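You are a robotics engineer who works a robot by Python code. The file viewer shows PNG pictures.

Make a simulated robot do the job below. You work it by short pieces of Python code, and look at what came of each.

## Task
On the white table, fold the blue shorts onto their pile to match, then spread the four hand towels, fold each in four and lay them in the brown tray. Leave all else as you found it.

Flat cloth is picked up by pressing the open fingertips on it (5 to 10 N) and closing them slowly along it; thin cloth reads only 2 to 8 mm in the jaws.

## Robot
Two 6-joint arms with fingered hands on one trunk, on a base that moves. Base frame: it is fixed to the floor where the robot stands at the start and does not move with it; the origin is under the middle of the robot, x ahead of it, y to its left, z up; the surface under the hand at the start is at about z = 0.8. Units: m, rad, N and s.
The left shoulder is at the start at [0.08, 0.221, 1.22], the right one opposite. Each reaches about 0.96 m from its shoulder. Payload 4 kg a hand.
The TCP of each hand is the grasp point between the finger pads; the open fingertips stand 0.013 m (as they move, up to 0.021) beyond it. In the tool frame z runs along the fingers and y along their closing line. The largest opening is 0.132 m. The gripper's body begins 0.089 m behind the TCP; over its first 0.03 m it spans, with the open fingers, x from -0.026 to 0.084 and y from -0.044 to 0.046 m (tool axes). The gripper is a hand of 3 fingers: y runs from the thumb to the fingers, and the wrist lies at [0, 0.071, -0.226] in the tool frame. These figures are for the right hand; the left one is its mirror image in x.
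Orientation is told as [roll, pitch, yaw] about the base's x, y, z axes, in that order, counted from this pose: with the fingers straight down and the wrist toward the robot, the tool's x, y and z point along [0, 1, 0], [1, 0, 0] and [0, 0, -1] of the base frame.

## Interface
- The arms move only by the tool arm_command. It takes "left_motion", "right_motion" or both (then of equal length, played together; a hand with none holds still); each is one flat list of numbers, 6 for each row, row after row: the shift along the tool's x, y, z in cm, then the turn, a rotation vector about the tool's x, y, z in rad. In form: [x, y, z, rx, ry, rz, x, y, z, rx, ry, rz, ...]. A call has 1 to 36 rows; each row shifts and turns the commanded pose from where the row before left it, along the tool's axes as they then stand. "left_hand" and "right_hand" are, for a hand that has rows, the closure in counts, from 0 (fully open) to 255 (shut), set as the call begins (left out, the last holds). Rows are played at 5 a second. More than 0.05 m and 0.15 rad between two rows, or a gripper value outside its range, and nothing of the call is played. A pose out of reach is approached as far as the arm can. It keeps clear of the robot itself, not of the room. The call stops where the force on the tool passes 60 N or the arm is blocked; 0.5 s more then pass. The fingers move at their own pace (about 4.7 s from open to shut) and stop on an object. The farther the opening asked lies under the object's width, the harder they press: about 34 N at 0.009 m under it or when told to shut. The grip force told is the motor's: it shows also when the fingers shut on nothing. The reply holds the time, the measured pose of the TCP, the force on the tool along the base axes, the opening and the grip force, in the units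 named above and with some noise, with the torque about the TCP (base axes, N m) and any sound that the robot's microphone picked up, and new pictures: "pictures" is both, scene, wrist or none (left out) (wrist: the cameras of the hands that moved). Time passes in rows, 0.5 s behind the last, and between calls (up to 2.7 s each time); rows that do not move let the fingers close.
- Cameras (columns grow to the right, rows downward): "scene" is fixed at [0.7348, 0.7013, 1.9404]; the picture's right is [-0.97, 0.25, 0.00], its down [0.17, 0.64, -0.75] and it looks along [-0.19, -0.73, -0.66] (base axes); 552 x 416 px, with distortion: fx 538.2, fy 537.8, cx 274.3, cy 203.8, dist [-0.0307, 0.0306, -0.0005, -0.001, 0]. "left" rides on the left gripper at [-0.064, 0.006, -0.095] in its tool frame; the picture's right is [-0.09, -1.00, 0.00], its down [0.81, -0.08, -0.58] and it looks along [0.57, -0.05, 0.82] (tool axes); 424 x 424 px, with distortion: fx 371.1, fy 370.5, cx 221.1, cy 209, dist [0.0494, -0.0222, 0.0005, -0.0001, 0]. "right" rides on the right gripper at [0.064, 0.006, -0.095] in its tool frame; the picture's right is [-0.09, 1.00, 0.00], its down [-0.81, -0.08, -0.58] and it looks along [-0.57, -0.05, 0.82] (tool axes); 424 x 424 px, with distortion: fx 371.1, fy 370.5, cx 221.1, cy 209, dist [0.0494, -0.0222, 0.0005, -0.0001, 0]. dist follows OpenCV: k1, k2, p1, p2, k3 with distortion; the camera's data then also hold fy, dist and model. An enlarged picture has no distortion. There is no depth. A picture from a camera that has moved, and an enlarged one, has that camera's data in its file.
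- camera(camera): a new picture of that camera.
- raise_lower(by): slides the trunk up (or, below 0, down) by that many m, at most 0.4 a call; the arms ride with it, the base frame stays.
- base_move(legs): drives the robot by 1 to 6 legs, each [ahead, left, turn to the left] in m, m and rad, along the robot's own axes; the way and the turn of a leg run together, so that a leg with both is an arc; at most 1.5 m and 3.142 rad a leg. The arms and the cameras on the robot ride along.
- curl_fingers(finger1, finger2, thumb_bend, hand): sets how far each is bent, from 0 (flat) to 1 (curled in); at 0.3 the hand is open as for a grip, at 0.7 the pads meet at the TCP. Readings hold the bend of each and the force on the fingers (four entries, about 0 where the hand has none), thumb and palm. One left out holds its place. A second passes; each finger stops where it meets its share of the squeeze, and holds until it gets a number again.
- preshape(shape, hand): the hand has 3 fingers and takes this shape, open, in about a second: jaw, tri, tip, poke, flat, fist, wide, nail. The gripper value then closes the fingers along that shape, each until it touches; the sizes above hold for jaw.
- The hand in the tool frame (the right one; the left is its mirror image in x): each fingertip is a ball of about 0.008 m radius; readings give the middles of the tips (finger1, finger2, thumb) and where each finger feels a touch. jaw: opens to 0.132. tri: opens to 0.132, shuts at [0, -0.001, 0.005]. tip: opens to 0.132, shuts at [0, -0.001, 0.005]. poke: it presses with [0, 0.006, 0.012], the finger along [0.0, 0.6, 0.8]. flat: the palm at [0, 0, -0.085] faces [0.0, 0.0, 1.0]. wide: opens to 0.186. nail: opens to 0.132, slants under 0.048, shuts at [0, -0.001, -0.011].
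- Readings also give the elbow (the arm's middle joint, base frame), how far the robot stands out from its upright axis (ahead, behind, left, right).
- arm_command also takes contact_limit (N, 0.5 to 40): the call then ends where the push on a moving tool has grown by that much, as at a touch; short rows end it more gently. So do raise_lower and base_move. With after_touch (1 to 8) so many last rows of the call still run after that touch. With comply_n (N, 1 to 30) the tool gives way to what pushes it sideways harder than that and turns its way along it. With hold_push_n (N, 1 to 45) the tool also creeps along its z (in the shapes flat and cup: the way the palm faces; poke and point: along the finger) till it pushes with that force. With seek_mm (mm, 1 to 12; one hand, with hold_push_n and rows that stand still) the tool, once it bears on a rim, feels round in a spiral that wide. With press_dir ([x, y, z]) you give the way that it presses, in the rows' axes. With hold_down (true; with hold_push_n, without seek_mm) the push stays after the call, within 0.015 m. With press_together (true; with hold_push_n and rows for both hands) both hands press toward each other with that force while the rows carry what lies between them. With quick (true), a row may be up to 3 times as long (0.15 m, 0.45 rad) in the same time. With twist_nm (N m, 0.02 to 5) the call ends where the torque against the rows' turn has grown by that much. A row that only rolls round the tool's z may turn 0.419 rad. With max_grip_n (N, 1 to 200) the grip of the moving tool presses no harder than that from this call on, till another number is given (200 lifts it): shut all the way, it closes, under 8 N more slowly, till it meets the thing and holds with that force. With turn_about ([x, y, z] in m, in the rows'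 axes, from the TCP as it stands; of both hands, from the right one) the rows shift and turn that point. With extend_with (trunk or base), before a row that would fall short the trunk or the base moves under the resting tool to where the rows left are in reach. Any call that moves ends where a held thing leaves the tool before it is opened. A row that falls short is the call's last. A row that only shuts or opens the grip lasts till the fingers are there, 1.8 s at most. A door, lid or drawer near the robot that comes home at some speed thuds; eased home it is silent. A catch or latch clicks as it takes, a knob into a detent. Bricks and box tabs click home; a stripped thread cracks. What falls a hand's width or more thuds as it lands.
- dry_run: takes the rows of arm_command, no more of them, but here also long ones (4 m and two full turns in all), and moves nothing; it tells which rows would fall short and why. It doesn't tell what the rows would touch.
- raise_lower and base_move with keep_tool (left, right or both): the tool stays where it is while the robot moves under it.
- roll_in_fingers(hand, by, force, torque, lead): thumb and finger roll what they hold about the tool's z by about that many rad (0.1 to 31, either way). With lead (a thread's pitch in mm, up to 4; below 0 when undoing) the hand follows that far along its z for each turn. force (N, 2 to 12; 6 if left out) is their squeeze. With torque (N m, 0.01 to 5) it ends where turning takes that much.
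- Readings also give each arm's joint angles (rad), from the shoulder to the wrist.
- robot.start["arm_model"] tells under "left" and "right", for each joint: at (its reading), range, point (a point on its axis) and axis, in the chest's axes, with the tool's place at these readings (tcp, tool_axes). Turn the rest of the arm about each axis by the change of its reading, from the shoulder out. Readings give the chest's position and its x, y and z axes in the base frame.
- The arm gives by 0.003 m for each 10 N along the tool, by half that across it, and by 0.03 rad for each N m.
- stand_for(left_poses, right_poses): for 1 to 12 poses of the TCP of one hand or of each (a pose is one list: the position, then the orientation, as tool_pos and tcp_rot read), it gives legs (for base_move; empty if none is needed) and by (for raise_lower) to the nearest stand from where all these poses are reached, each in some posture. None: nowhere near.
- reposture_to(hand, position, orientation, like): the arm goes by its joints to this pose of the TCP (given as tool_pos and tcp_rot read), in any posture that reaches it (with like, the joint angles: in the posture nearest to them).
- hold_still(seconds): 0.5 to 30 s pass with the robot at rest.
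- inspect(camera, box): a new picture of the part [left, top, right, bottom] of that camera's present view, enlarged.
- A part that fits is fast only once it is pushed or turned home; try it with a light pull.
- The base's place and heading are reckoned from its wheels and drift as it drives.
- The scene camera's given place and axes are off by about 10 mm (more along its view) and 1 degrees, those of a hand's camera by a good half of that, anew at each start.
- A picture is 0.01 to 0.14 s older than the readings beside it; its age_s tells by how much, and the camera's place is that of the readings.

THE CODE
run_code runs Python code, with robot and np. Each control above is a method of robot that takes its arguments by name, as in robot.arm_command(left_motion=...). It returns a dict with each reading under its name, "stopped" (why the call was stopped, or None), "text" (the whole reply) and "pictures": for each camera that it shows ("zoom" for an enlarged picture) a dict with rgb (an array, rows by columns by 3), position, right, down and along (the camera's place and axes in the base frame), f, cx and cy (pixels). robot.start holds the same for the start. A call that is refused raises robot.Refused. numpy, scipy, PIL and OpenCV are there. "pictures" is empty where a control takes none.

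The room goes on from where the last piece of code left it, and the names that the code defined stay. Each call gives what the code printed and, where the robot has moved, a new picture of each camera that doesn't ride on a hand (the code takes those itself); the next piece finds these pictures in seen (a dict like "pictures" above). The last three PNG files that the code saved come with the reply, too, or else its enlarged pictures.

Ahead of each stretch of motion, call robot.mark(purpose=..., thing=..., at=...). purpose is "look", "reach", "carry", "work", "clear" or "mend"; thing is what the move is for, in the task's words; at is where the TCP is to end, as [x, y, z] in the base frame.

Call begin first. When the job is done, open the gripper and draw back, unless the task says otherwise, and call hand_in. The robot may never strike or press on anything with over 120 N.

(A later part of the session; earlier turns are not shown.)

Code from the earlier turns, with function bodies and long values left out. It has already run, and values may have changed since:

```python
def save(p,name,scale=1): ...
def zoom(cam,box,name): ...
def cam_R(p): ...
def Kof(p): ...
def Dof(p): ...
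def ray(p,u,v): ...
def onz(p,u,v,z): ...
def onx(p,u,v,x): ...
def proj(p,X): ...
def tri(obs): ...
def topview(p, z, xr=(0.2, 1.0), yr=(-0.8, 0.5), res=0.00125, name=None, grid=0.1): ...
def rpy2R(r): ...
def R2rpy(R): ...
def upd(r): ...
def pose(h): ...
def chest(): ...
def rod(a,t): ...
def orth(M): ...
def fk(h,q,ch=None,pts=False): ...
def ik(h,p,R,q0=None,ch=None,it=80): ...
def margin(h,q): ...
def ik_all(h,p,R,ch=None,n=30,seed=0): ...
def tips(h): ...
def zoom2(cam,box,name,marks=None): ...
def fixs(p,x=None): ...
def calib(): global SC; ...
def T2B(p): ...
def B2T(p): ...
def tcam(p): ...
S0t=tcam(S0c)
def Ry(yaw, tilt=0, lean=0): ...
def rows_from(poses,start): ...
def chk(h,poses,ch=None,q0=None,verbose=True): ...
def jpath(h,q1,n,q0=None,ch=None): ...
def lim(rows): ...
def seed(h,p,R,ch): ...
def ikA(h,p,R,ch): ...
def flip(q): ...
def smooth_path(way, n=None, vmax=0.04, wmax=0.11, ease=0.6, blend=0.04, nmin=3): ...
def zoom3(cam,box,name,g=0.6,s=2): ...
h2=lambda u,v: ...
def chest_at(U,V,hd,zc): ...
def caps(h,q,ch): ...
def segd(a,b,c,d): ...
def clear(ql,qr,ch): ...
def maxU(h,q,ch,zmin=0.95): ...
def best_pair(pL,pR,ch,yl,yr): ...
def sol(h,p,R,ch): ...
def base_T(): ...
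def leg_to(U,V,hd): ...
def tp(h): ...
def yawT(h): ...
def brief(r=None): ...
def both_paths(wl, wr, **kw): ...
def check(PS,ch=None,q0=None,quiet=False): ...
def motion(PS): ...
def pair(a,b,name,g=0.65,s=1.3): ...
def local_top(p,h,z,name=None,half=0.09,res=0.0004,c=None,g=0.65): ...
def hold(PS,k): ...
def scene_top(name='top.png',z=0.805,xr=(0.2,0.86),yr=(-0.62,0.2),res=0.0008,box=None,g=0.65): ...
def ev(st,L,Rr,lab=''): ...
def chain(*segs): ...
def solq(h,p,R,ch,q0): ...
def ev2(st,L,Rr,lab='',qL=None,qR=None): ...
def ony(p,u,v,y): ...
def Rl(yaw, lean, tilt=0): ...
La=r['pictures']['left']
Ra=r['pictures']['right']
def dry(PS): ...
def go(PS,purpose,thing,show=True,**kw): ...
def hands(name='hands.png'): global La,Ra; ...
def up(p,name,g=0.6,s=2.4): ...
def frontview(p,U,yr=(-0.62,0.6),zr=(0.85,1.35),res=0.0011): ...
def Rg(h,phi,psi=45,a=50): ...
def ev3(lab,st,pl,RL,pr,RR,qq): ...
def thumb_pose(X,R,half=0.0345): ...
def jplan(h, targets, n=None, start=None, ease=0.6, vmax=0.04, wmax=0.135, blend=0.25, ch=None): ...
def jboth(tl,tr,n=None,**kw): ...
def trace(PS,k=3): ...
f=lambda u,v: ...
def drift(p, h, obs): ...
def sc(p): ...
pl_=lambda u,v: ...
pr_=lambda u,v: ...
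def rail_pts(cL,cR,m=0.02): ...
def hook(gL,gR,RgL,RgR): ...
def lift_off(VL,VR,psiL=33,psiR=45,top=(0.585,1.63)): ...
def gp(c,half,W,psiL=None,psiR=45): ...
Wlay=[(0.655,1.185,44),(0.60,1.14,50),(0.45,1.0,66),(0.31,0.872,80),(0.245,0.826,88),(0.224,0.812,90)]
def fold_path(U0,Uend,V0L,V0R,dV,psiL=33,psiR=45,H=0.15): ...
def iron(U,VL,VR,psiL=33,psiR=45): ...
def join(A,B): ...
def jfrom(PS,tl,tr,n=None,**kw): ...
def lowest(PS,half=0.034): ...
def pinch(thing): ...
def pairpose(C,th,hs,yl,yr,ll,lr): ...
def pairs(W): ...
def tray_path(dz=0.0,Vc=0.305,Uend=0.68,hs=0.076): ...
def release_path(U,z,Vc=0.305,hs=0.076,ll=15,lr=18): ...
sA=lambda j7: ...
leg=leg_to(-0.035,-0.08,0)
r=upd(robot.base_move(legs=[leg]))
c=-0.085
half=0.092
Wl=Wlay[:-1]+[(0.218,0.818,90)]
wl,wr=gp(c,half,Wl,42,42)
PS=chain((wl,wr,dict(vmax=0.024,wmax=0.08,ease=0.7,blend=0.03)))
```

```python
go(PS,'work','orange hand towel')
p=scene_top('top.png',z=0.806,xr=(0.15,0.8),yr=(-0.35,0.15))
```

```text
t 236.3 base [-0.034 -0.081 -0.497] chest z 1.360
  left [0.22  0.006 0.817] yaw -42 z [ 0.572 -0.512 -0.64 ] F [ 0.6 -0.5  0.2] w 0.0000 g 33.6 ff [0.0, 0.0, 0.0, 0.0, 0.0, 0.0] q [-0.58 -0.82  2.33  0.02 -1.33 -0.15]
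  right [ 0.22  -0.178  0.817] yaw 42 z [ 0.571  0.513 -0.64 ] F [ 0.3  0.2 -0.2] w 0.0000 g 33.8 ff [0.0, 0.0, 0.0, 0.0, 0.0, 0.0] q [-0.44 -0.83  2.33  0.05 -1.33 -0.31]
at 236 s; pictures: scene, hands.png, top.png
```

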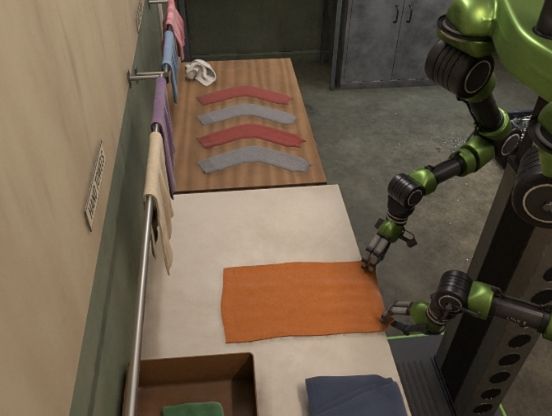

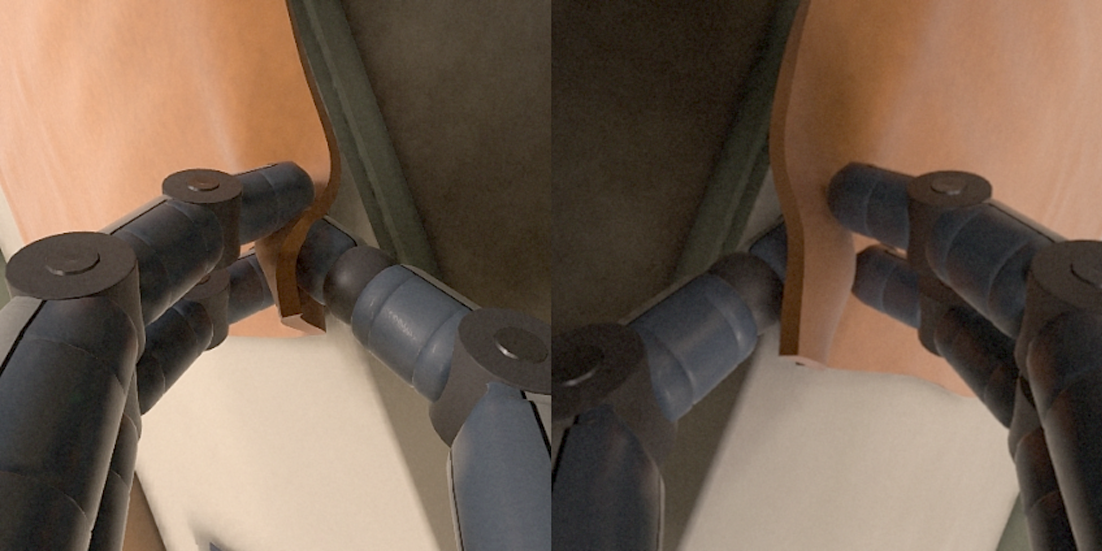

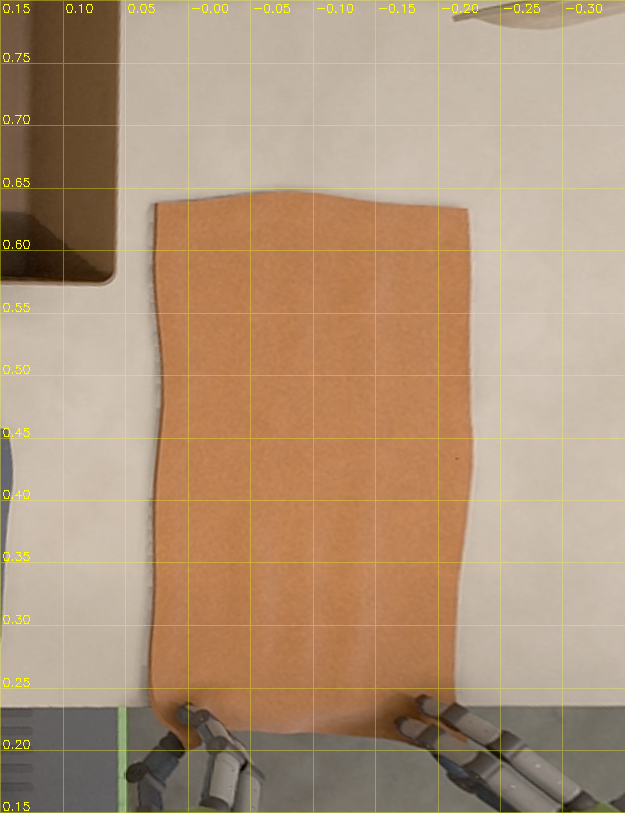

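```python
robot.mark(purpose='clear',thing='orange hand towel',at=[float(x) for x in pose('left')[0]])
m=[0]*6*7
r=upd(robot.arm_command(left_motion=m,right_motion=m,left_hand=180,right_hand=180)); brief(r); hands()
p=scene_top('top.png',z=0.806,xr=(0.15,0.8),yr=(-0.35,0.15))
```

```text
t 238.4 base [-0.034 -0.081 -0.497] chest z 1.360
  left [0.22  0.006 0.817] yaw -42 z [ 0.573 -0.51  -0.642] F [ 0.7 -0.7  0.4] w 0.0395 g 0.1 ff [0.0, 0.1, 0.0, 0.1, 0.0, 0.0] q [-0.57 -0.82  2.33  0.02 -1.34 -0.15]
  right [ 0.22  -0.178  0.817] yaw 42 z [ 0.571  0.513 -0.64 ] F [ 0.2  0.2 -0.1] w 0.0395 g 0.1 ff [0.0, 0.1, 0.0, 0.0, 0.1, 0.0] q [-0.44 -0.83  2.33  0.05 -1.33 -0.31]
at 238 s; pictures: scene, hands.png, top.png
```

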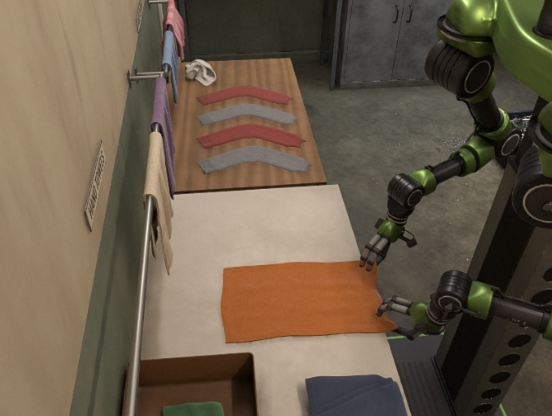

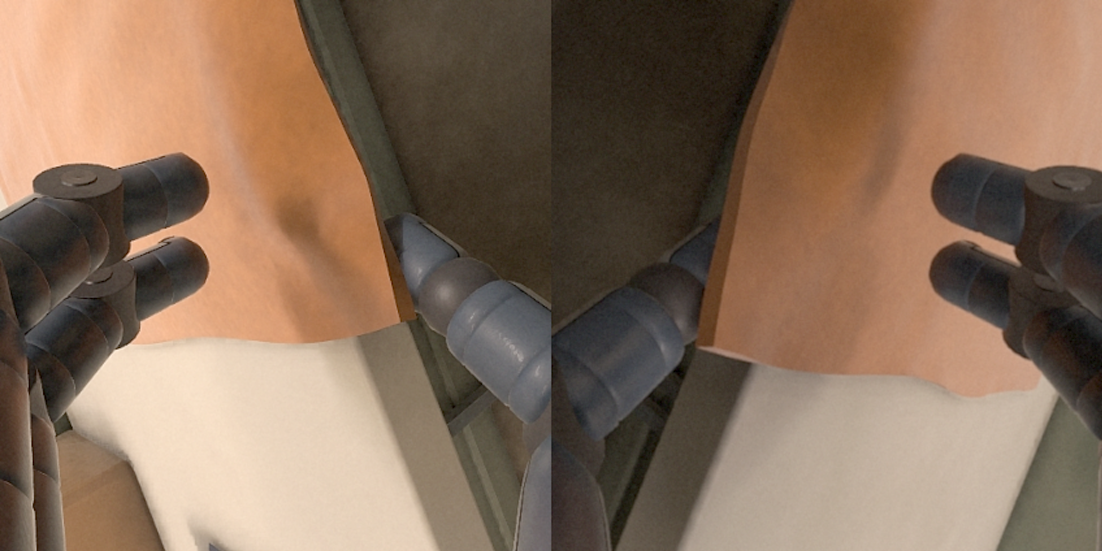

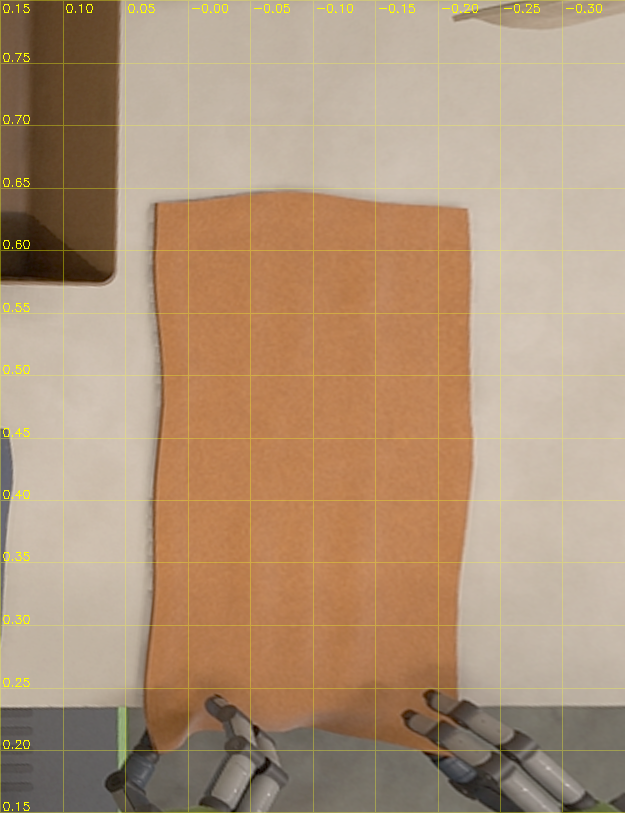

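```python
VL,VR=0.010,-0.184
PS=chain(([([0.220,VL,0.819],Rg('left',90,42))],[([0.219,VR,0.819],Rg('right',90,42))],dict(n=8,ease=0.0)))
go(PS,'reach','orange hand towel',left_hand=255,right_hand=255)
```

```text
t 240.7 base [-0.034 -0.081 -0.497] chest z 1.360
  left [0.22  0.01  0.819] yaw -42 z [ 0.567 -0.516 -0.642] F [ 0.8 -1.1  0.4] w 0.0000 g 34.2 ff [0.1, 0.1, 0.0, 0.0, 0.1, 0.0] q [-0.53 -0.82  2.33  0.03 -1.34 -0.21]
  right [ 0.218 -0.184  0.819] yaw 42 z [ 0.571  0.513 -0.64 ] F [0.1 0.5 0. ] w 0.0000 g 33.7 ff [0.0, 0.1, 0.0, 0.0, 0.0, 0.0] q [-0.38 -0.84  2.34  0.06 -1.33 -0.37]
at 241 s; pictures: scene, hands.png
```

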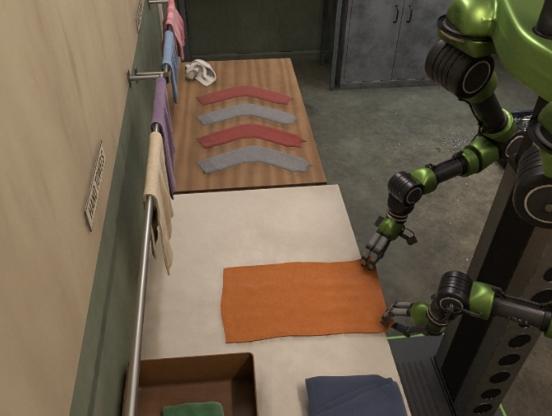

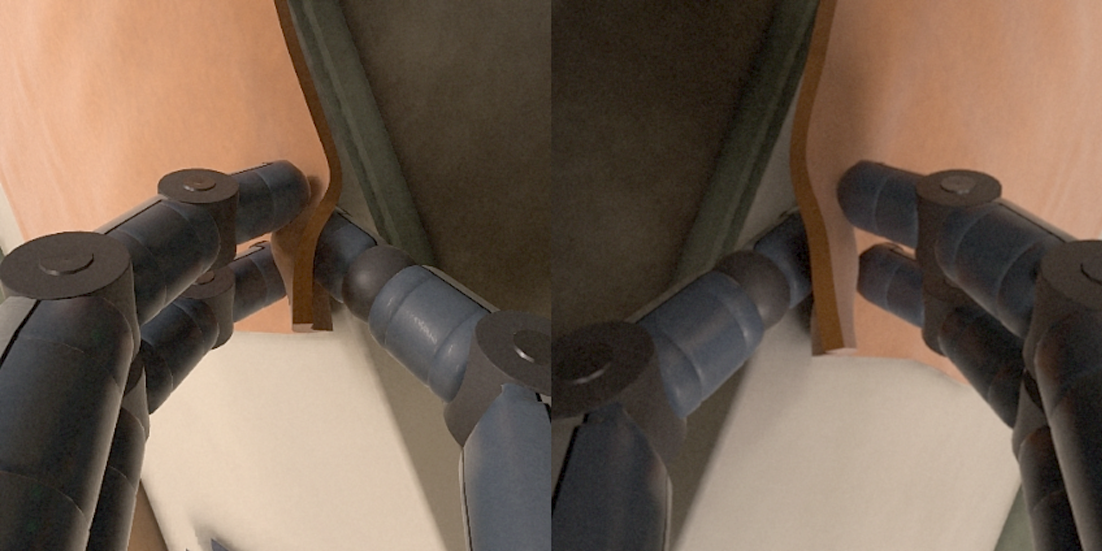

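```python
PS=fold_path(0.219,0.580,VL,VR,-0.009,42,42)
q=check(PS); lowest(PS,0.009)
go(PS,'work','orange hand towel')
p=scene_top('top.png',z=0.808,xr=(0.3,0.8),yr=(-0.35,0.15))
```

```text
left n 25 err 0.0037 margin 0.00 dq 0.10 maxU 0.613 elbow 0.98 [-0.103  0.382  1.385  0.151 -1.972 -0.559]
right n 25 err 0.0070 margin 0.00 dq 0.10 maxU 0.611 elbow 0.98 [-0.047  0.382  1.385  0.137 -1.981 -0.631]
clearance min 0.134 at 17, end 0.135
left lowest [0.805, 0.821, 0.846, 0.873, 0.901, 0.924, 0.931, 0.918, 0.896, 0.871, 0.846, 0.829, 0.82]
right lowest [0.804, 0.821, 0.846, 0.873, 0.901, 0.924, 0.931, 0.918, 0.897, 0.871, 0.846, 0.829, 0.82]
dry: ['right hand would fall short: row 19 (row 19: joint 5 at its end (1 is at the shoulder); short by 0.018 m and 0.052 rad; another posture of the arm reaches the last pose; with extend_with the robot looks for a place from which the rows are in reach)']
Traceback (most recent call last):
  File "code112", line 3, in <module>
    go(PS,'work','orange hand towel')
    ~~^^^^^^^^^^^^^^^^^^^^^^^^^^^^^^^
  File "code51", line 6, in go
    if not dry(PS): raise RuntimeError('dry run failed')
                    ^^^^^^^^^^^^^^^^^^^^^^^^^^^^^^^^^^^^
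RuntimeError: dry run failed
at 241 s; pictures: scene
```

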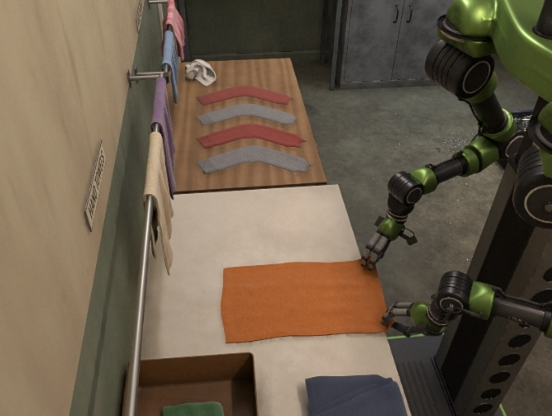

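```python
def fold_path(U0,Uend,V0L,V0R,dV,psiL=33,psiR=45,H=0.15,ph=(86,80,80,91,106)):
    Um=(U0+Uend+0.04)/2
    W=[(U0+0.03,0.875,ph[0],0.1),(Um-0.08,0.803+H-0.01,ph[1],0.3),(Um,0.803+H,ph[2],0.5),(Um+0.09,0.803+H*0.72,ph[3],0.8),(Uend,0.838,ph[4],1.0)]
    return chain(([([u,V0L+dV*s,z],Rg('left',p_,psiL)) for u,z,p_,s in W],[([u,V0R+dV*s,z],Rg('right',p_,psiR)) for u,z,p_,s in W],dict(vmax=0.024,wmax=0.08,ease=0.8,blend=0.03)))
for ph in [(86,80,80,91,106),(86,81,82,93,108)]:
    PS=fold_path(0.219,0.580,VL,VR,-0.009,42,42,ph=ph)
    q=check(PS); print(dry(PS))
print([j['range'] for j in robot.start['arm_model']['right']['joints']] if 'joints' in robot.start['arm_model']['right'] else robot.start['arm_model']['right'].keys())
```

```text
left n 25 err 0.0002 margin 0.06 dq 0.10 maxU 0.598 elbow 0.98 [-0.106  0.338  1.444  0.141 -1.918 -0.566]
right n 25 err 0.0002 margin 0.05 dq 0.10 maxU 0.596 elbow 0.98 [-0.048  0.338  1.444  0.131 -1.927 -0.638]
clearance min 0.134 at 9, end 0.135
True
left n 25 err 0.0002 margin 0.04 dq 0.10 maxU 0.606 elbow 0.98 [-0.104  0.36   1.416  0.146 -1.946 -0.562]
right n 25 err 0.0002 margin 0.03 dq 0.10 maxU 0.603 elbow 0.98 [-0.047  0.36   1.415  0.134 -1.955 -0.634]
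clearance min 0.134 at 9, end 0.135
True
dict_keys(['at', 'range', 'point', 'axis', 'slides', 'tcp', 'tool_axes'])
at 241 s; pictures: scene
```

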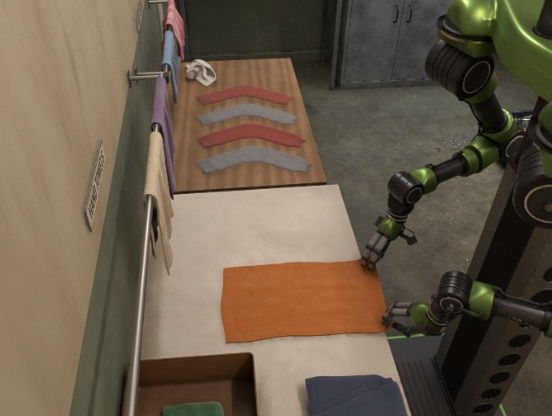

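```python
go(PS,'work','orange hand towel')
p=scene_top('top.png',z=0.808,xr=(0.3,0.8),yr=(-0.35,0.15))
```

```text
t 246.5 base [-0.034 -0.081 -0.497] chest z 1.360
  left [0.582 0.001 0.836] yaw -32 z [ 0.341 -0.513 -0.788] F [-0.  -2.5  0.8] w 0.0000 g 34.0 ff [0.0, 0.0, 0.1, 0.0, 0.0, 0.1] q [-0.1   0.35  1.44  0.14 -1.95 -0.56]
  right [ 0.581 -0.194  0.835] yaw 32 z [ 0.338  0.51  -0.791] F [0.  1.8 0.1] w 0.0000 g 34.2 ff [0.1, 0.0, 0.0, 0.0, 0.0, 0.0] q [-0.05  0.35  1.43  0.13 -1.96 -0.63]
at 247 s; pictures: scene, hands.png, top.png
```

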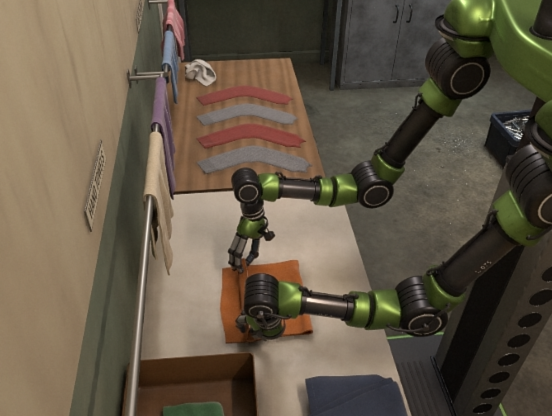

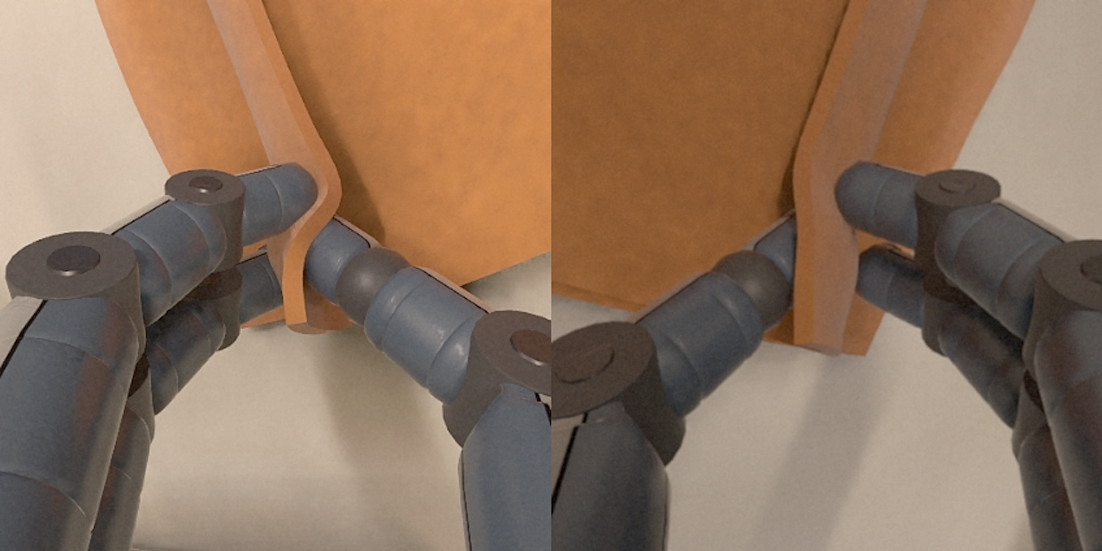

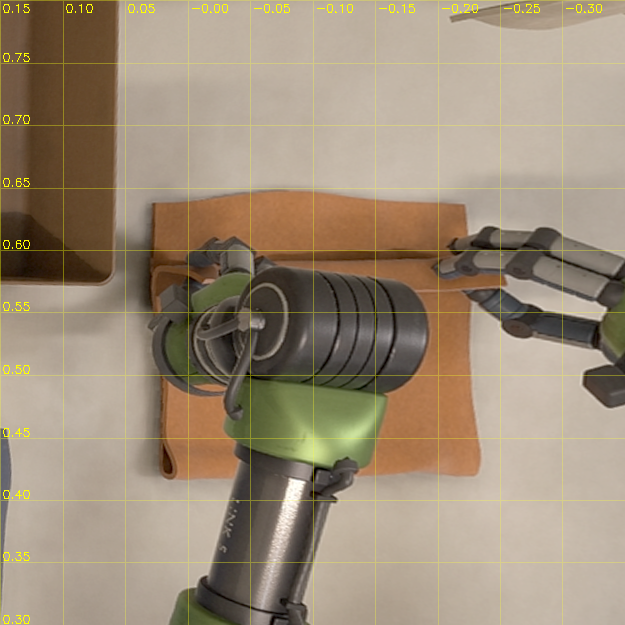

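```python
cm=-0.095
def to_pinch(U,VL,VR,cm,psiL,psiR):
    return jfrom(iron(U,VL,VR,psiL,psiR),[([0.65,cm+0.085,0.895],Rl(30,40)),([0.606,cm,0.865],Ry(95))],[([0.53,cm-0.10,0.90],Rl(-22,48)),([0.449,cm,0.865],Ry(-92))],n=22,ease=0.3)
PS=to_pinch(0.581,VL-0.009,VR-0.009,cm,42,42)
q=check(PS); lowest(PS,0.03); print(dry(PS))
```

```text
left n 32 err 0.0002 margin 0.08 dq 0.15 maxU 0.694 elbow 1.02 [-0.288  0.567  1.192  0.642 -1.479  1.984]
right n 32 err 0.0002 margin 0.07 dq 0.15 maxU 0.633 elbow 0.99 [-0.327  0.148  1.817  0.65  -1.657  2.089]
clearance min 0.022 at 28, end 0.026
left lowest [0.81, 0.813, 0.814, 0.817, 0.821, 0.827, 0.836, 0.845, 0.854, 0.86, 0.862, 0.858, 0.853, 0.849, 0.849, 0.85]
right lowest [0.809, 0.813, 0.814, 0.817, 0.821, 0.826, 0.833, 0.842, 0.853, 0.861, 0.861, 0.856, 0.851, 0.847, 0.847, 0.849]
True
at 247 s; pictures: scene
```

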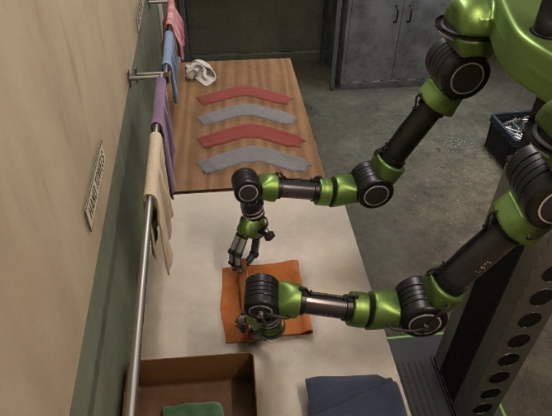

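```python
go(PS,'reach','orange hand towel',left_hand=158,right_hand=158)
p=scene_top('top.png',z=0.810,xr=(0.3,0.8),yr=(-0.35,0.15))
```

```text
t 254.3 base [-0.034 -0.081 -0.497] chest z 1.360
  left [ 0.605 -0.094  0.866] yaw 95 z [-0.003  0.002 -1.   ] F [1.  3.6 1.6] w 0.0509 g 0.0 ff [0.0, 0.0, 0.0, 0.0, 0.1, 0.0] q [-0.29  0.56  1.21  0.64 -1.49  2.  ]
  right [ 0.448 -0.095  0.867] yaw -92 z [-0.002  0.004 -1.   ] F [ 0.1 -1.2 -0.6] w 0.0505 g 0.0 ff [0.1, 0.1, 0.0, 0.0, 0.0, 0.0] q [-0.33  0.14  1.83  0.65 -1.66  2.1 ]
at 254 s; pictures: scene, hands.png, top.png
```

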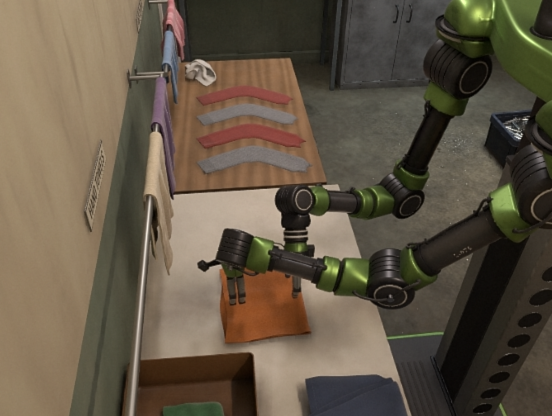

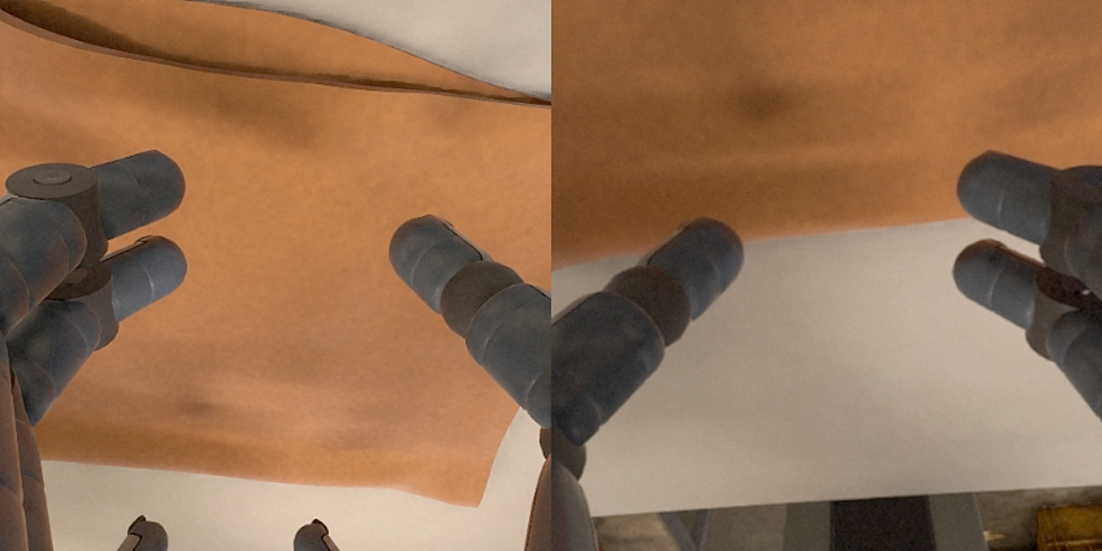

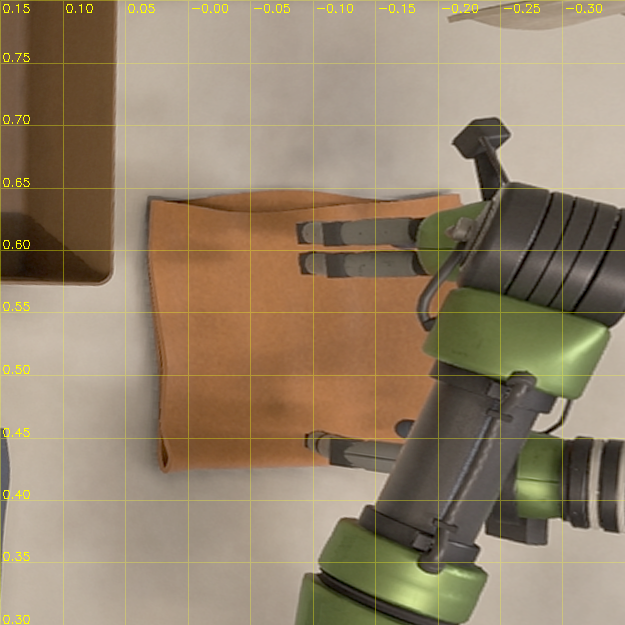

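```python
PL=tcam(La); PR=tcam(Ra)
for nm,uv in [('top edge mid',(275,80)),('top edge',(400,92)),('top edge',(150,62)),('lower edge',(275,14)),('crease R corner',(480,505)),('crease mid',(275,480)),('right side',(520,410))]:
    print(nm,onz(PL,*pl_(*uv),0.811))
for nm,uv in [('crease',(760,240)),('crease',(950,220)),('crease',(560,268))]:
    print(nm,onz(PR,*pr_(*uv),0.810))
uv=proj(S0t,np.array([[0.53,-0.05,0.81]]))[0]
zs=zoom3('scene',[int(uv[0]-60),int(uv[1]-55),int(uv[0]+60),int(uv[1]+35)],'z.png',g=0.6)
print(B2T(tips('left')),B2T(tips('right')))
```

```text
top edge mid [ 0.633 -0.084  0.811]
top edge [ 0.637 -0.121  0.811]
top edge [ 0.631 -0.048  0.811]
lower edge [ 0.65  -0.081  0.811]
crease R corner [ 0.428 -0.235  0.811]
crease mid [ 0.429 -0.118  0.811]
right side [ 0.508 -0.221  0.811]
crease [ 0.423 -0.062  0.81 ]
crease [ 0.422 -0.131  0.81 ]
crease [0.42  0.016 0.81 ]
[[ 0.614 -0.06   0.861]
 [ 0.59  -0.061  0.861]
 [ 0.609 -0.128  0.862]] [[ 0.459 -0.128  0.862]
 [ 0.435 -0.128  0.861]
 [ 0.449 -0.062  0.864]]
at 254 s; pictures: z.png
```

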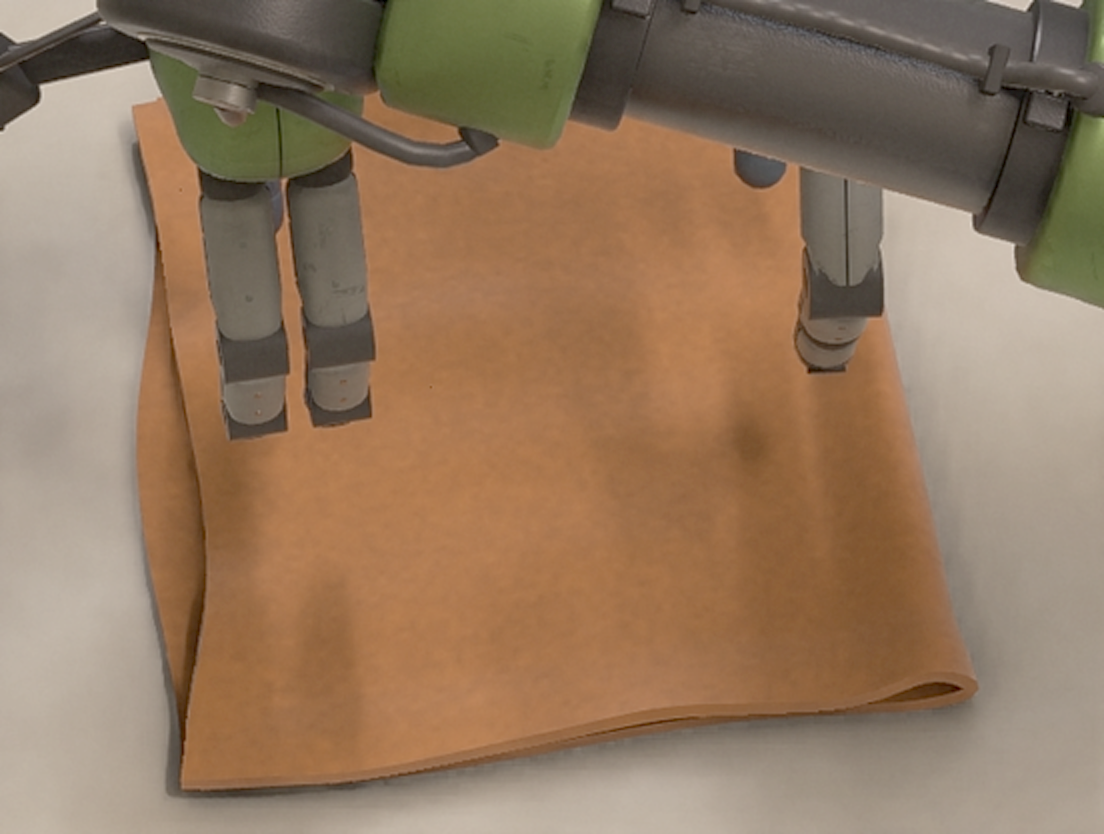

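```python
PS=chain(([([0.606,-0.097,0.8165],Ry(93))],[([0.447,-0.106,0.814],Ry(-87))],dict(n=8,ease=0.8)))
q=check(PS)
go(PS,'reach','orange hand towel')
```

```text
left n 8 err 0.0002 margin 0.53 dq 0.03 maxU 0.693 elbow 1.06 [-0.289  0.577  1.033  0.663 -1.381  1.866]
right n 8 err 0.0001 margin 0.35 dq 0.03 maxU 0.536 elbow 0.99 [-0.3    0.122  1.697  0.675 -1.61   1.913]
clearance min 0.027 at 0, end 0.029
t 256.6 base [-0.034 -0.081 -0.497] chest z 1.360
  left [ 0.606 -0.097  0.819] yaw 93 z [ 0.002  0.003 -1.   ] F [-0.1  5.   7.7] w 0.0509 g 0.1 ff [0.0, 0.1, 0.0, 0.0, 0.1, 0.0] q [-0.29  0.57  1.06  0.65 -1.39  1.88]
  right [ 0.448 -0.106  0.817] yaw -87 z [ 0.003  0.004 -1.   ] F [-0.3 -0.4  7.1] w 0.0505 g 0.1 ff [0.1, 0.0, 0.0, 0.0, 0.0, 0.0] q [-0.3   0.12  1.71  0.68 -1.61  1.92]
at 257 s; pictures: scene, hands.png
```

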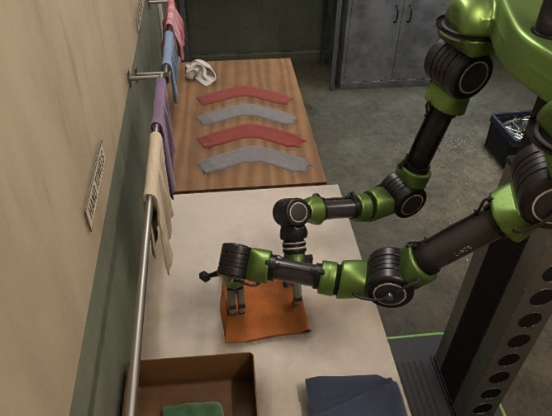

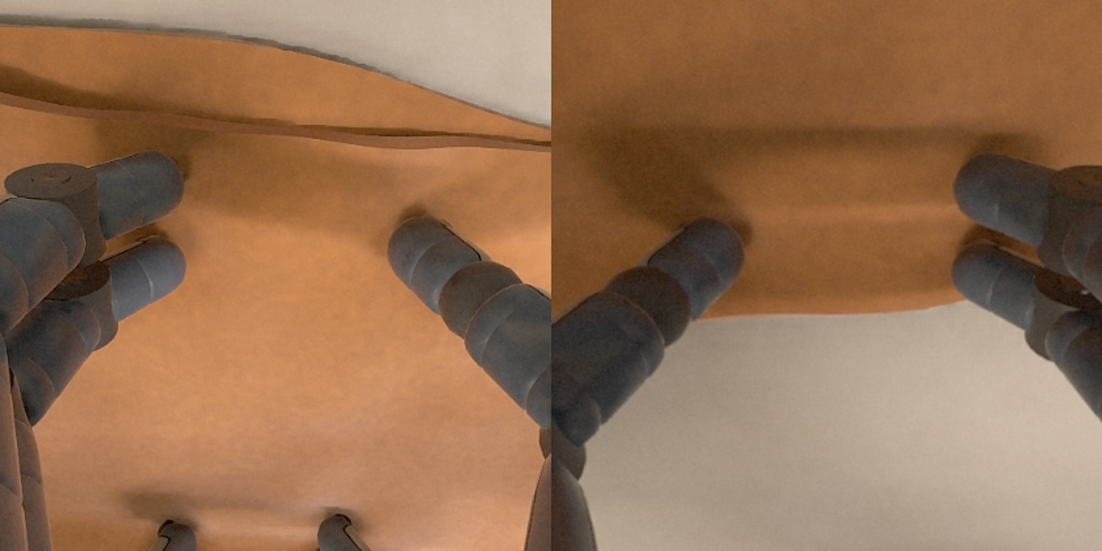

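```python
pinch('orange hand towel')
```

```text
t 261.7 base [-0.034 -0.081 -0.497] chest z 1.360
  left [ 0.605 -0.098  0.82 ] yaw 93 z [ 0.002  0.002 -1.   ] F [-1.1  2.9  6.7] w 0.0076 g 33.7 ff [0.1, 0.0, 0.0, 0.0, 0.0, 0.1] q [-0.29  0.57  1.06  0.66 -1.39  1.88]
  right [ 0.449 -0.106  0.817] yaw -87 z [ 0.005  0.004 -1.   ] F [2.7 0.4 7. ] w 0.0118 g 34.1 ff [0.0, 0.0, 0.0, 0.0, 0.0, 0.0] q [-0.3   0.12  1.71  0.68 -1.61  1.92]
at 262 s; pictures: scene, hands.png
```

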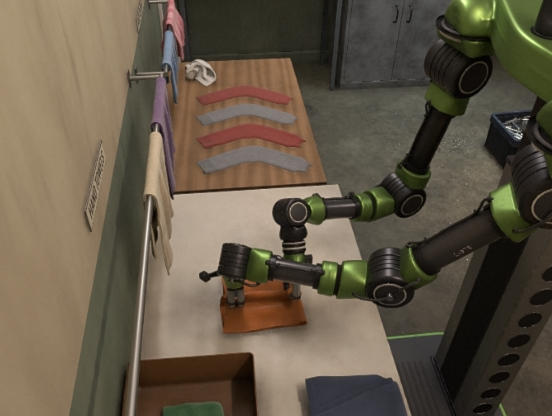

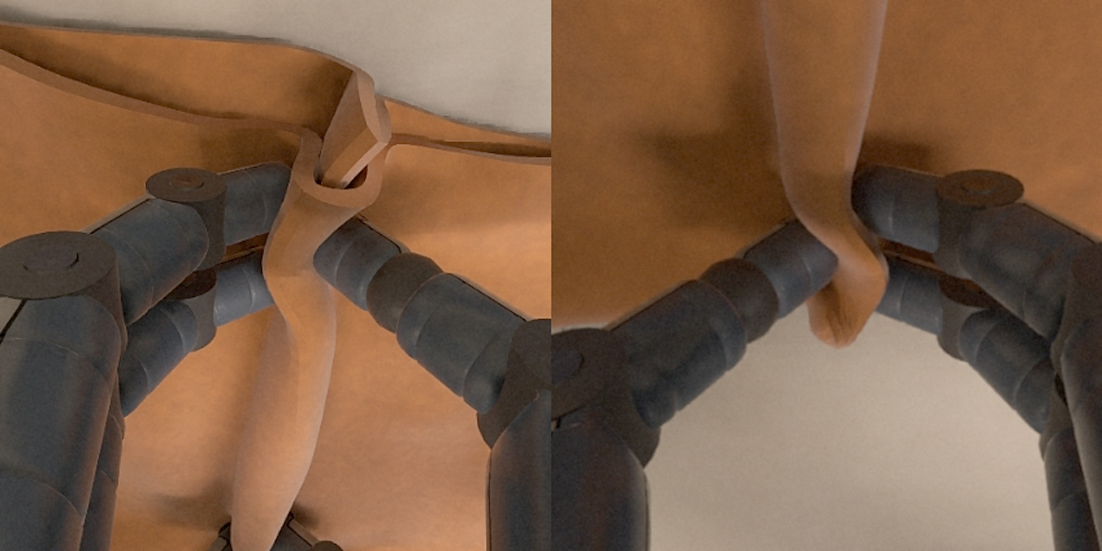

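```python
def lift_turn(c0,hs):
    W=[([c0[0]+0.003,c0[1]+0.004,0.88],6,hs,96,-84,2,3),([0.565,-0.08,0.95],40,hs-0.0015,125,-52,18,32),([0.615,-0.05,1.015],80,hs-0.002,158,-12,32,54)]
    wl,wr=pairs(W); return chain((wl,wr,dict(vmax=0.018,wmax=0.08,ease=0.7,blend=0.03)))
c0=(B2T(pose('left')[0])+B2T(pose('right')[0]))/2; hs=np.linalg.norm(pose('left')[0]-pose('right')[0])/2; print(c0,hs)
PS=lift_turn(c0,hs); q=check(PS); print(dry(PS))
```

```text
[ 0.527 -0.102  0.818] 0.07851192584569554
left n 29 err 0.0002 margin 0.11 dq 0.06 maxU 0.692 elbow 1.00 [-0.213  0.215  1.981  0.045 -0.968  2.89 ]
right n 29 err 0.0002 margin 0.02 dq 0.08 maxU 0.626 elbow 0.99 [-0.372  0.326  1.926  0.039 -1.968  0.53 ]
clearance min 0.024 at 8, end 0.032
True
at 262 s; pictures: scene
```

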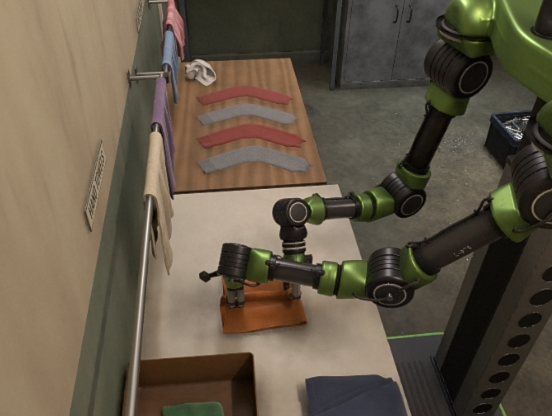

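```python
go(PS,'work','orange hand towel')
uv=proj(S0t,np.array([[0.615,-0.05,0.96]]))[0]
zs=zoom3('scene',[int(uv[0]-60),int(uv[1]-50),int(uv[0]+60),int(uv[1]+40)],'z.png',g=0.6)
```

```text
t 268.1 base [-0.034 -0.081 -0.497] chest z 1.360
  left [0.629 0.026 1.011] yaw 155 z [ 0.531 -0.005 -0.847] F [1.4 0.  2.4] w 0.0076 g 33.8 ff [0.1, 0.1, 0.0, 0.0, 0.0, 0.0] q [-0.21  0.2   1.99  0.05 -0.96  2.89]
  right [ 0.601 -0.123  1.012] yaw -20 z [ 0.81  -0.001 -0.587] F [ 1.1  3.3 -1.4] w 0.0106 g 33.8 ff [0.0, 0.1, 0.1, 0.1, 0.0, 0.0] q [-0.38  0.32  1.94  0.03 -1.96  0.53]
at 268 s; pictures: scene, hands.png, z.png
```

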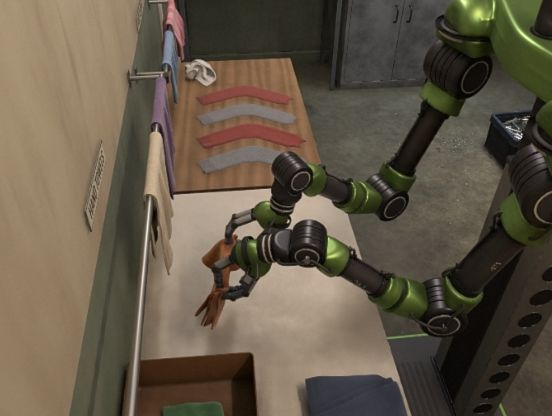

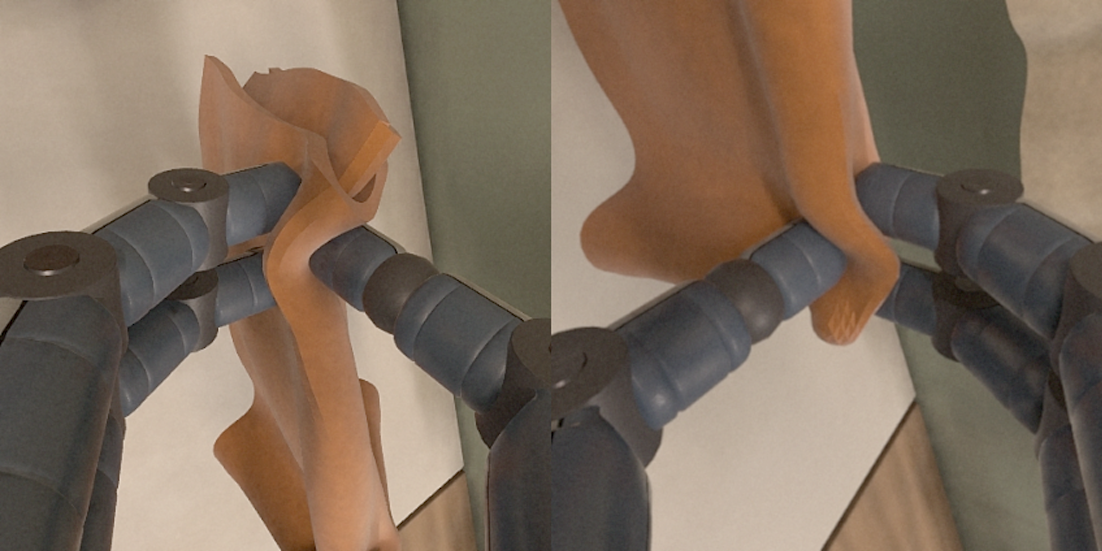

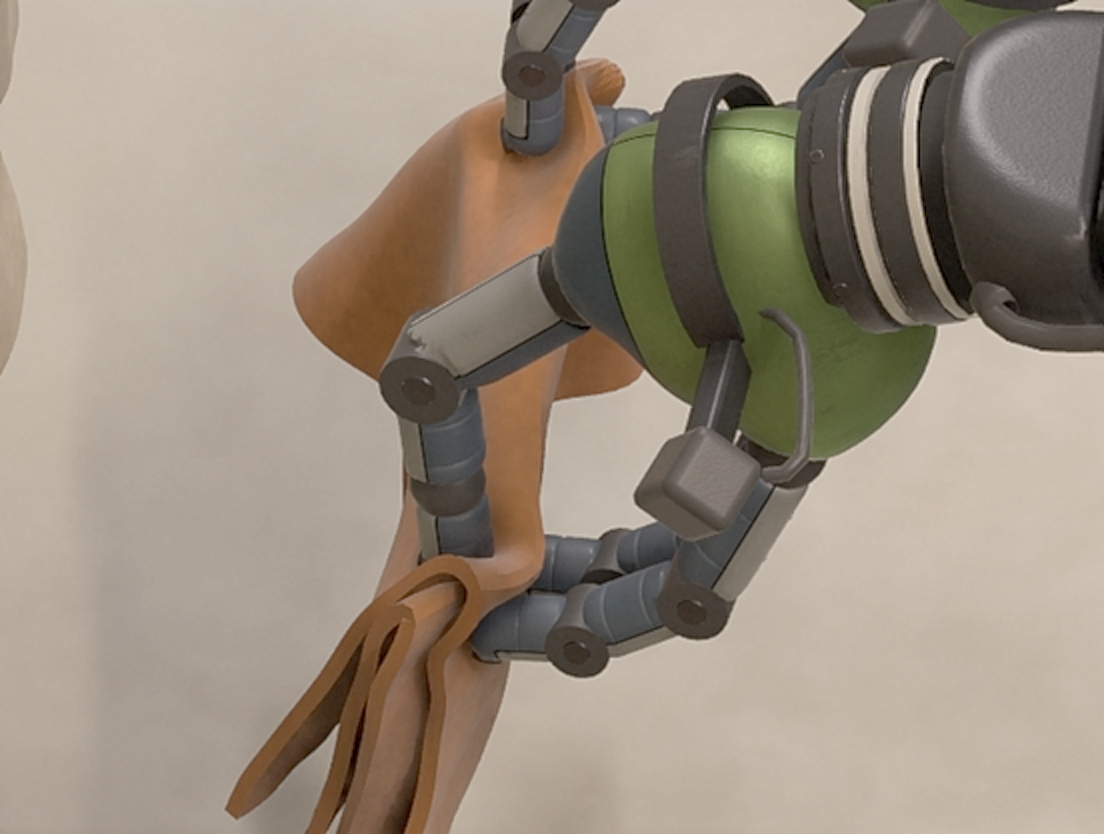

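```python
zs=tcam(zoom3('scene',[185,270,255,335],'z.png',g=0.6))
```

```text
at 268 s; pictures: z.png
```

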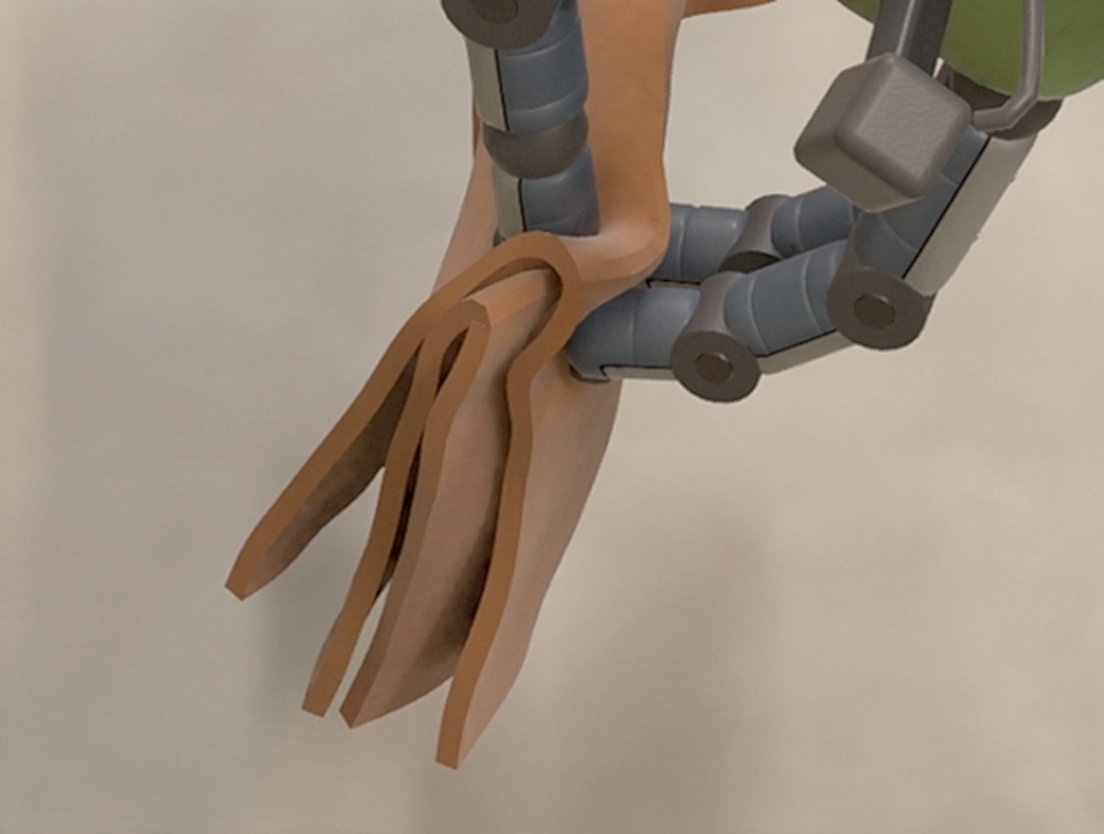

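```python
PL=tcam(La)
print(tri([(PL,*pl_(208,56)),(zs,*h2(448,766))]))
print(tri([(PL,*pl_(258,73)),(zs,*h2(347,722))]))
print(tri([(PL,*pl_(275,69)),(zs,*h2(312,714))]))
PR=tcam(Ra)
print(tri([(PL,*pl_(216,445)),(PR,*pr_(585,240))]))
```

```text
(array([0.666, 0.059, 0.911]), [array([-1.3, -0.2]), array([-1.5, -1.2])])
(array([0.684, 0.045, 0.909]), [array([-1.9, -0.6]), array([-2.2, -2.2])])
(array([0.691, 0.045, 0.912]), [array([-2.4, -0.9]), array([-2.6, -2.9])])
(array([ 0.592, -0.122,  0.907]), [array([-4.1,  0.3]), array([ 7.2, -1. ])])
at 268 s; pictures: none, as the robot has not moved
```

```python
leg=leg_to(-0.022,0.145,10); print(leg)
robot.mark(purpose='carry',thing='orange hand towel',at=[float(x) for x in T2B([0.615,0.29,1.012])])
r=upd(robot.base_move(legs=[leg])); brief(r); hands()
def tray_path2(H,Vc=0.305,Uend=0.674,hs=0.0765,U0=0.788,le=(27,29)):
    W=[([0.70,Vc,max(0.985,H+0.15)],90,hs,167,-6,31,50),([U0+0.004,Vc,H+0.114],90,hs,168,-4,33,42),([U0-0.033,Vc,H+0.094],90,hs,168,-3,32,38),([(U0-0.033+Uend)/2,Vc,H+0.063],90,hs,168,-3,30,34),([Uend,Vc,H+0.032],90,hs,168,-3,le[0],le[1])]
    wl,wr=pairs(W); return chain((wl,wr,dict(vmax=0.015,wmax=0.06,ease=0.6,blend=0.008)))
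PS=tray_path2(0.823); q=check(PS); print(dry(PS))
def knuck(PS,k=-1,half=0.012):
    for h in PS:
        p,R=PS[h][k]; m=1 if h=='right' else -1
        print(h,[tuple(np.round(B2T(p+R@np.array(t))[[0,2]],3)) for t in ([0,-half-0.035,-0.055],[0,half+0.035,-0.055],[0,-0.046,-0.089],[0,0.046,-0.089],[0,-0.046,-0.12],[0,0.046,-0.12])])
knuck(PS)
```

```text
[0.03120513761657546, 0.22451313670166728, 0.18319862177193763]
t 270.8 base [-0.021  0.151 10.447] chest z 1.360
  left [0.609 0.374 1.012] yaw 165 z [ 0.523  0.094 -0.847] F [1.  0.3 2.5] w 0.0076 g 34.0 ff [0.0, 0.0, 0.0, 0.0, 0.0, 0.0] q [-0.21  0.2   1.99  0.05 -0.96  2.89]
  right [0.61  0.222 1.012] yaw -9 z [ 0.796  0.151 -0.586] F [ 0.7  3.9 -1.5] w 0.0106 g 33.6 ff [0.1, 0.0, 0.0, 0.0, 0.0, 0.0] q [-0.38  0.32  1.94  0.03 -1.96  0.53]
left n 28 err 0.0002 margin 0.12 dq 0.09 maxU 0.816 elbow 1.00 [-0.149  0.31   1.399  0.306 -0.576  2.708]
right n 28 err 0.0002 margin 0.05 dq 0.14 maxU 0.813 elbow 1.02 [-0.302  0.645  1.045  0.123 -1.843  0.552]
clearance min 0.022 at 27, end 0.022
True
left [(np.float64(0.69), np.float64(0.925)), (np.float64(0.608), np.float64(0.883)), (np.float64(0.674), np.float64(0.955)), (np.float64(0.594), np.float64(0.914)), (np.float64(0.66), np.float64(0.982)), (np.float64(0.579), np.float64(0.941))]
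right [(np.float64(0.606), np.float64(0.88)), (np.float64(0.688), np.float64(0.926)), (np.float64(0.591), np.float64(0.911)), (np.float64(0.671), np.float64(0.955)), (np.float64(0.576), np.float64(0.938)), (np.float64(0.656), np.float64(0.982))]
at 272 s; pictures: scene, hands.png
```

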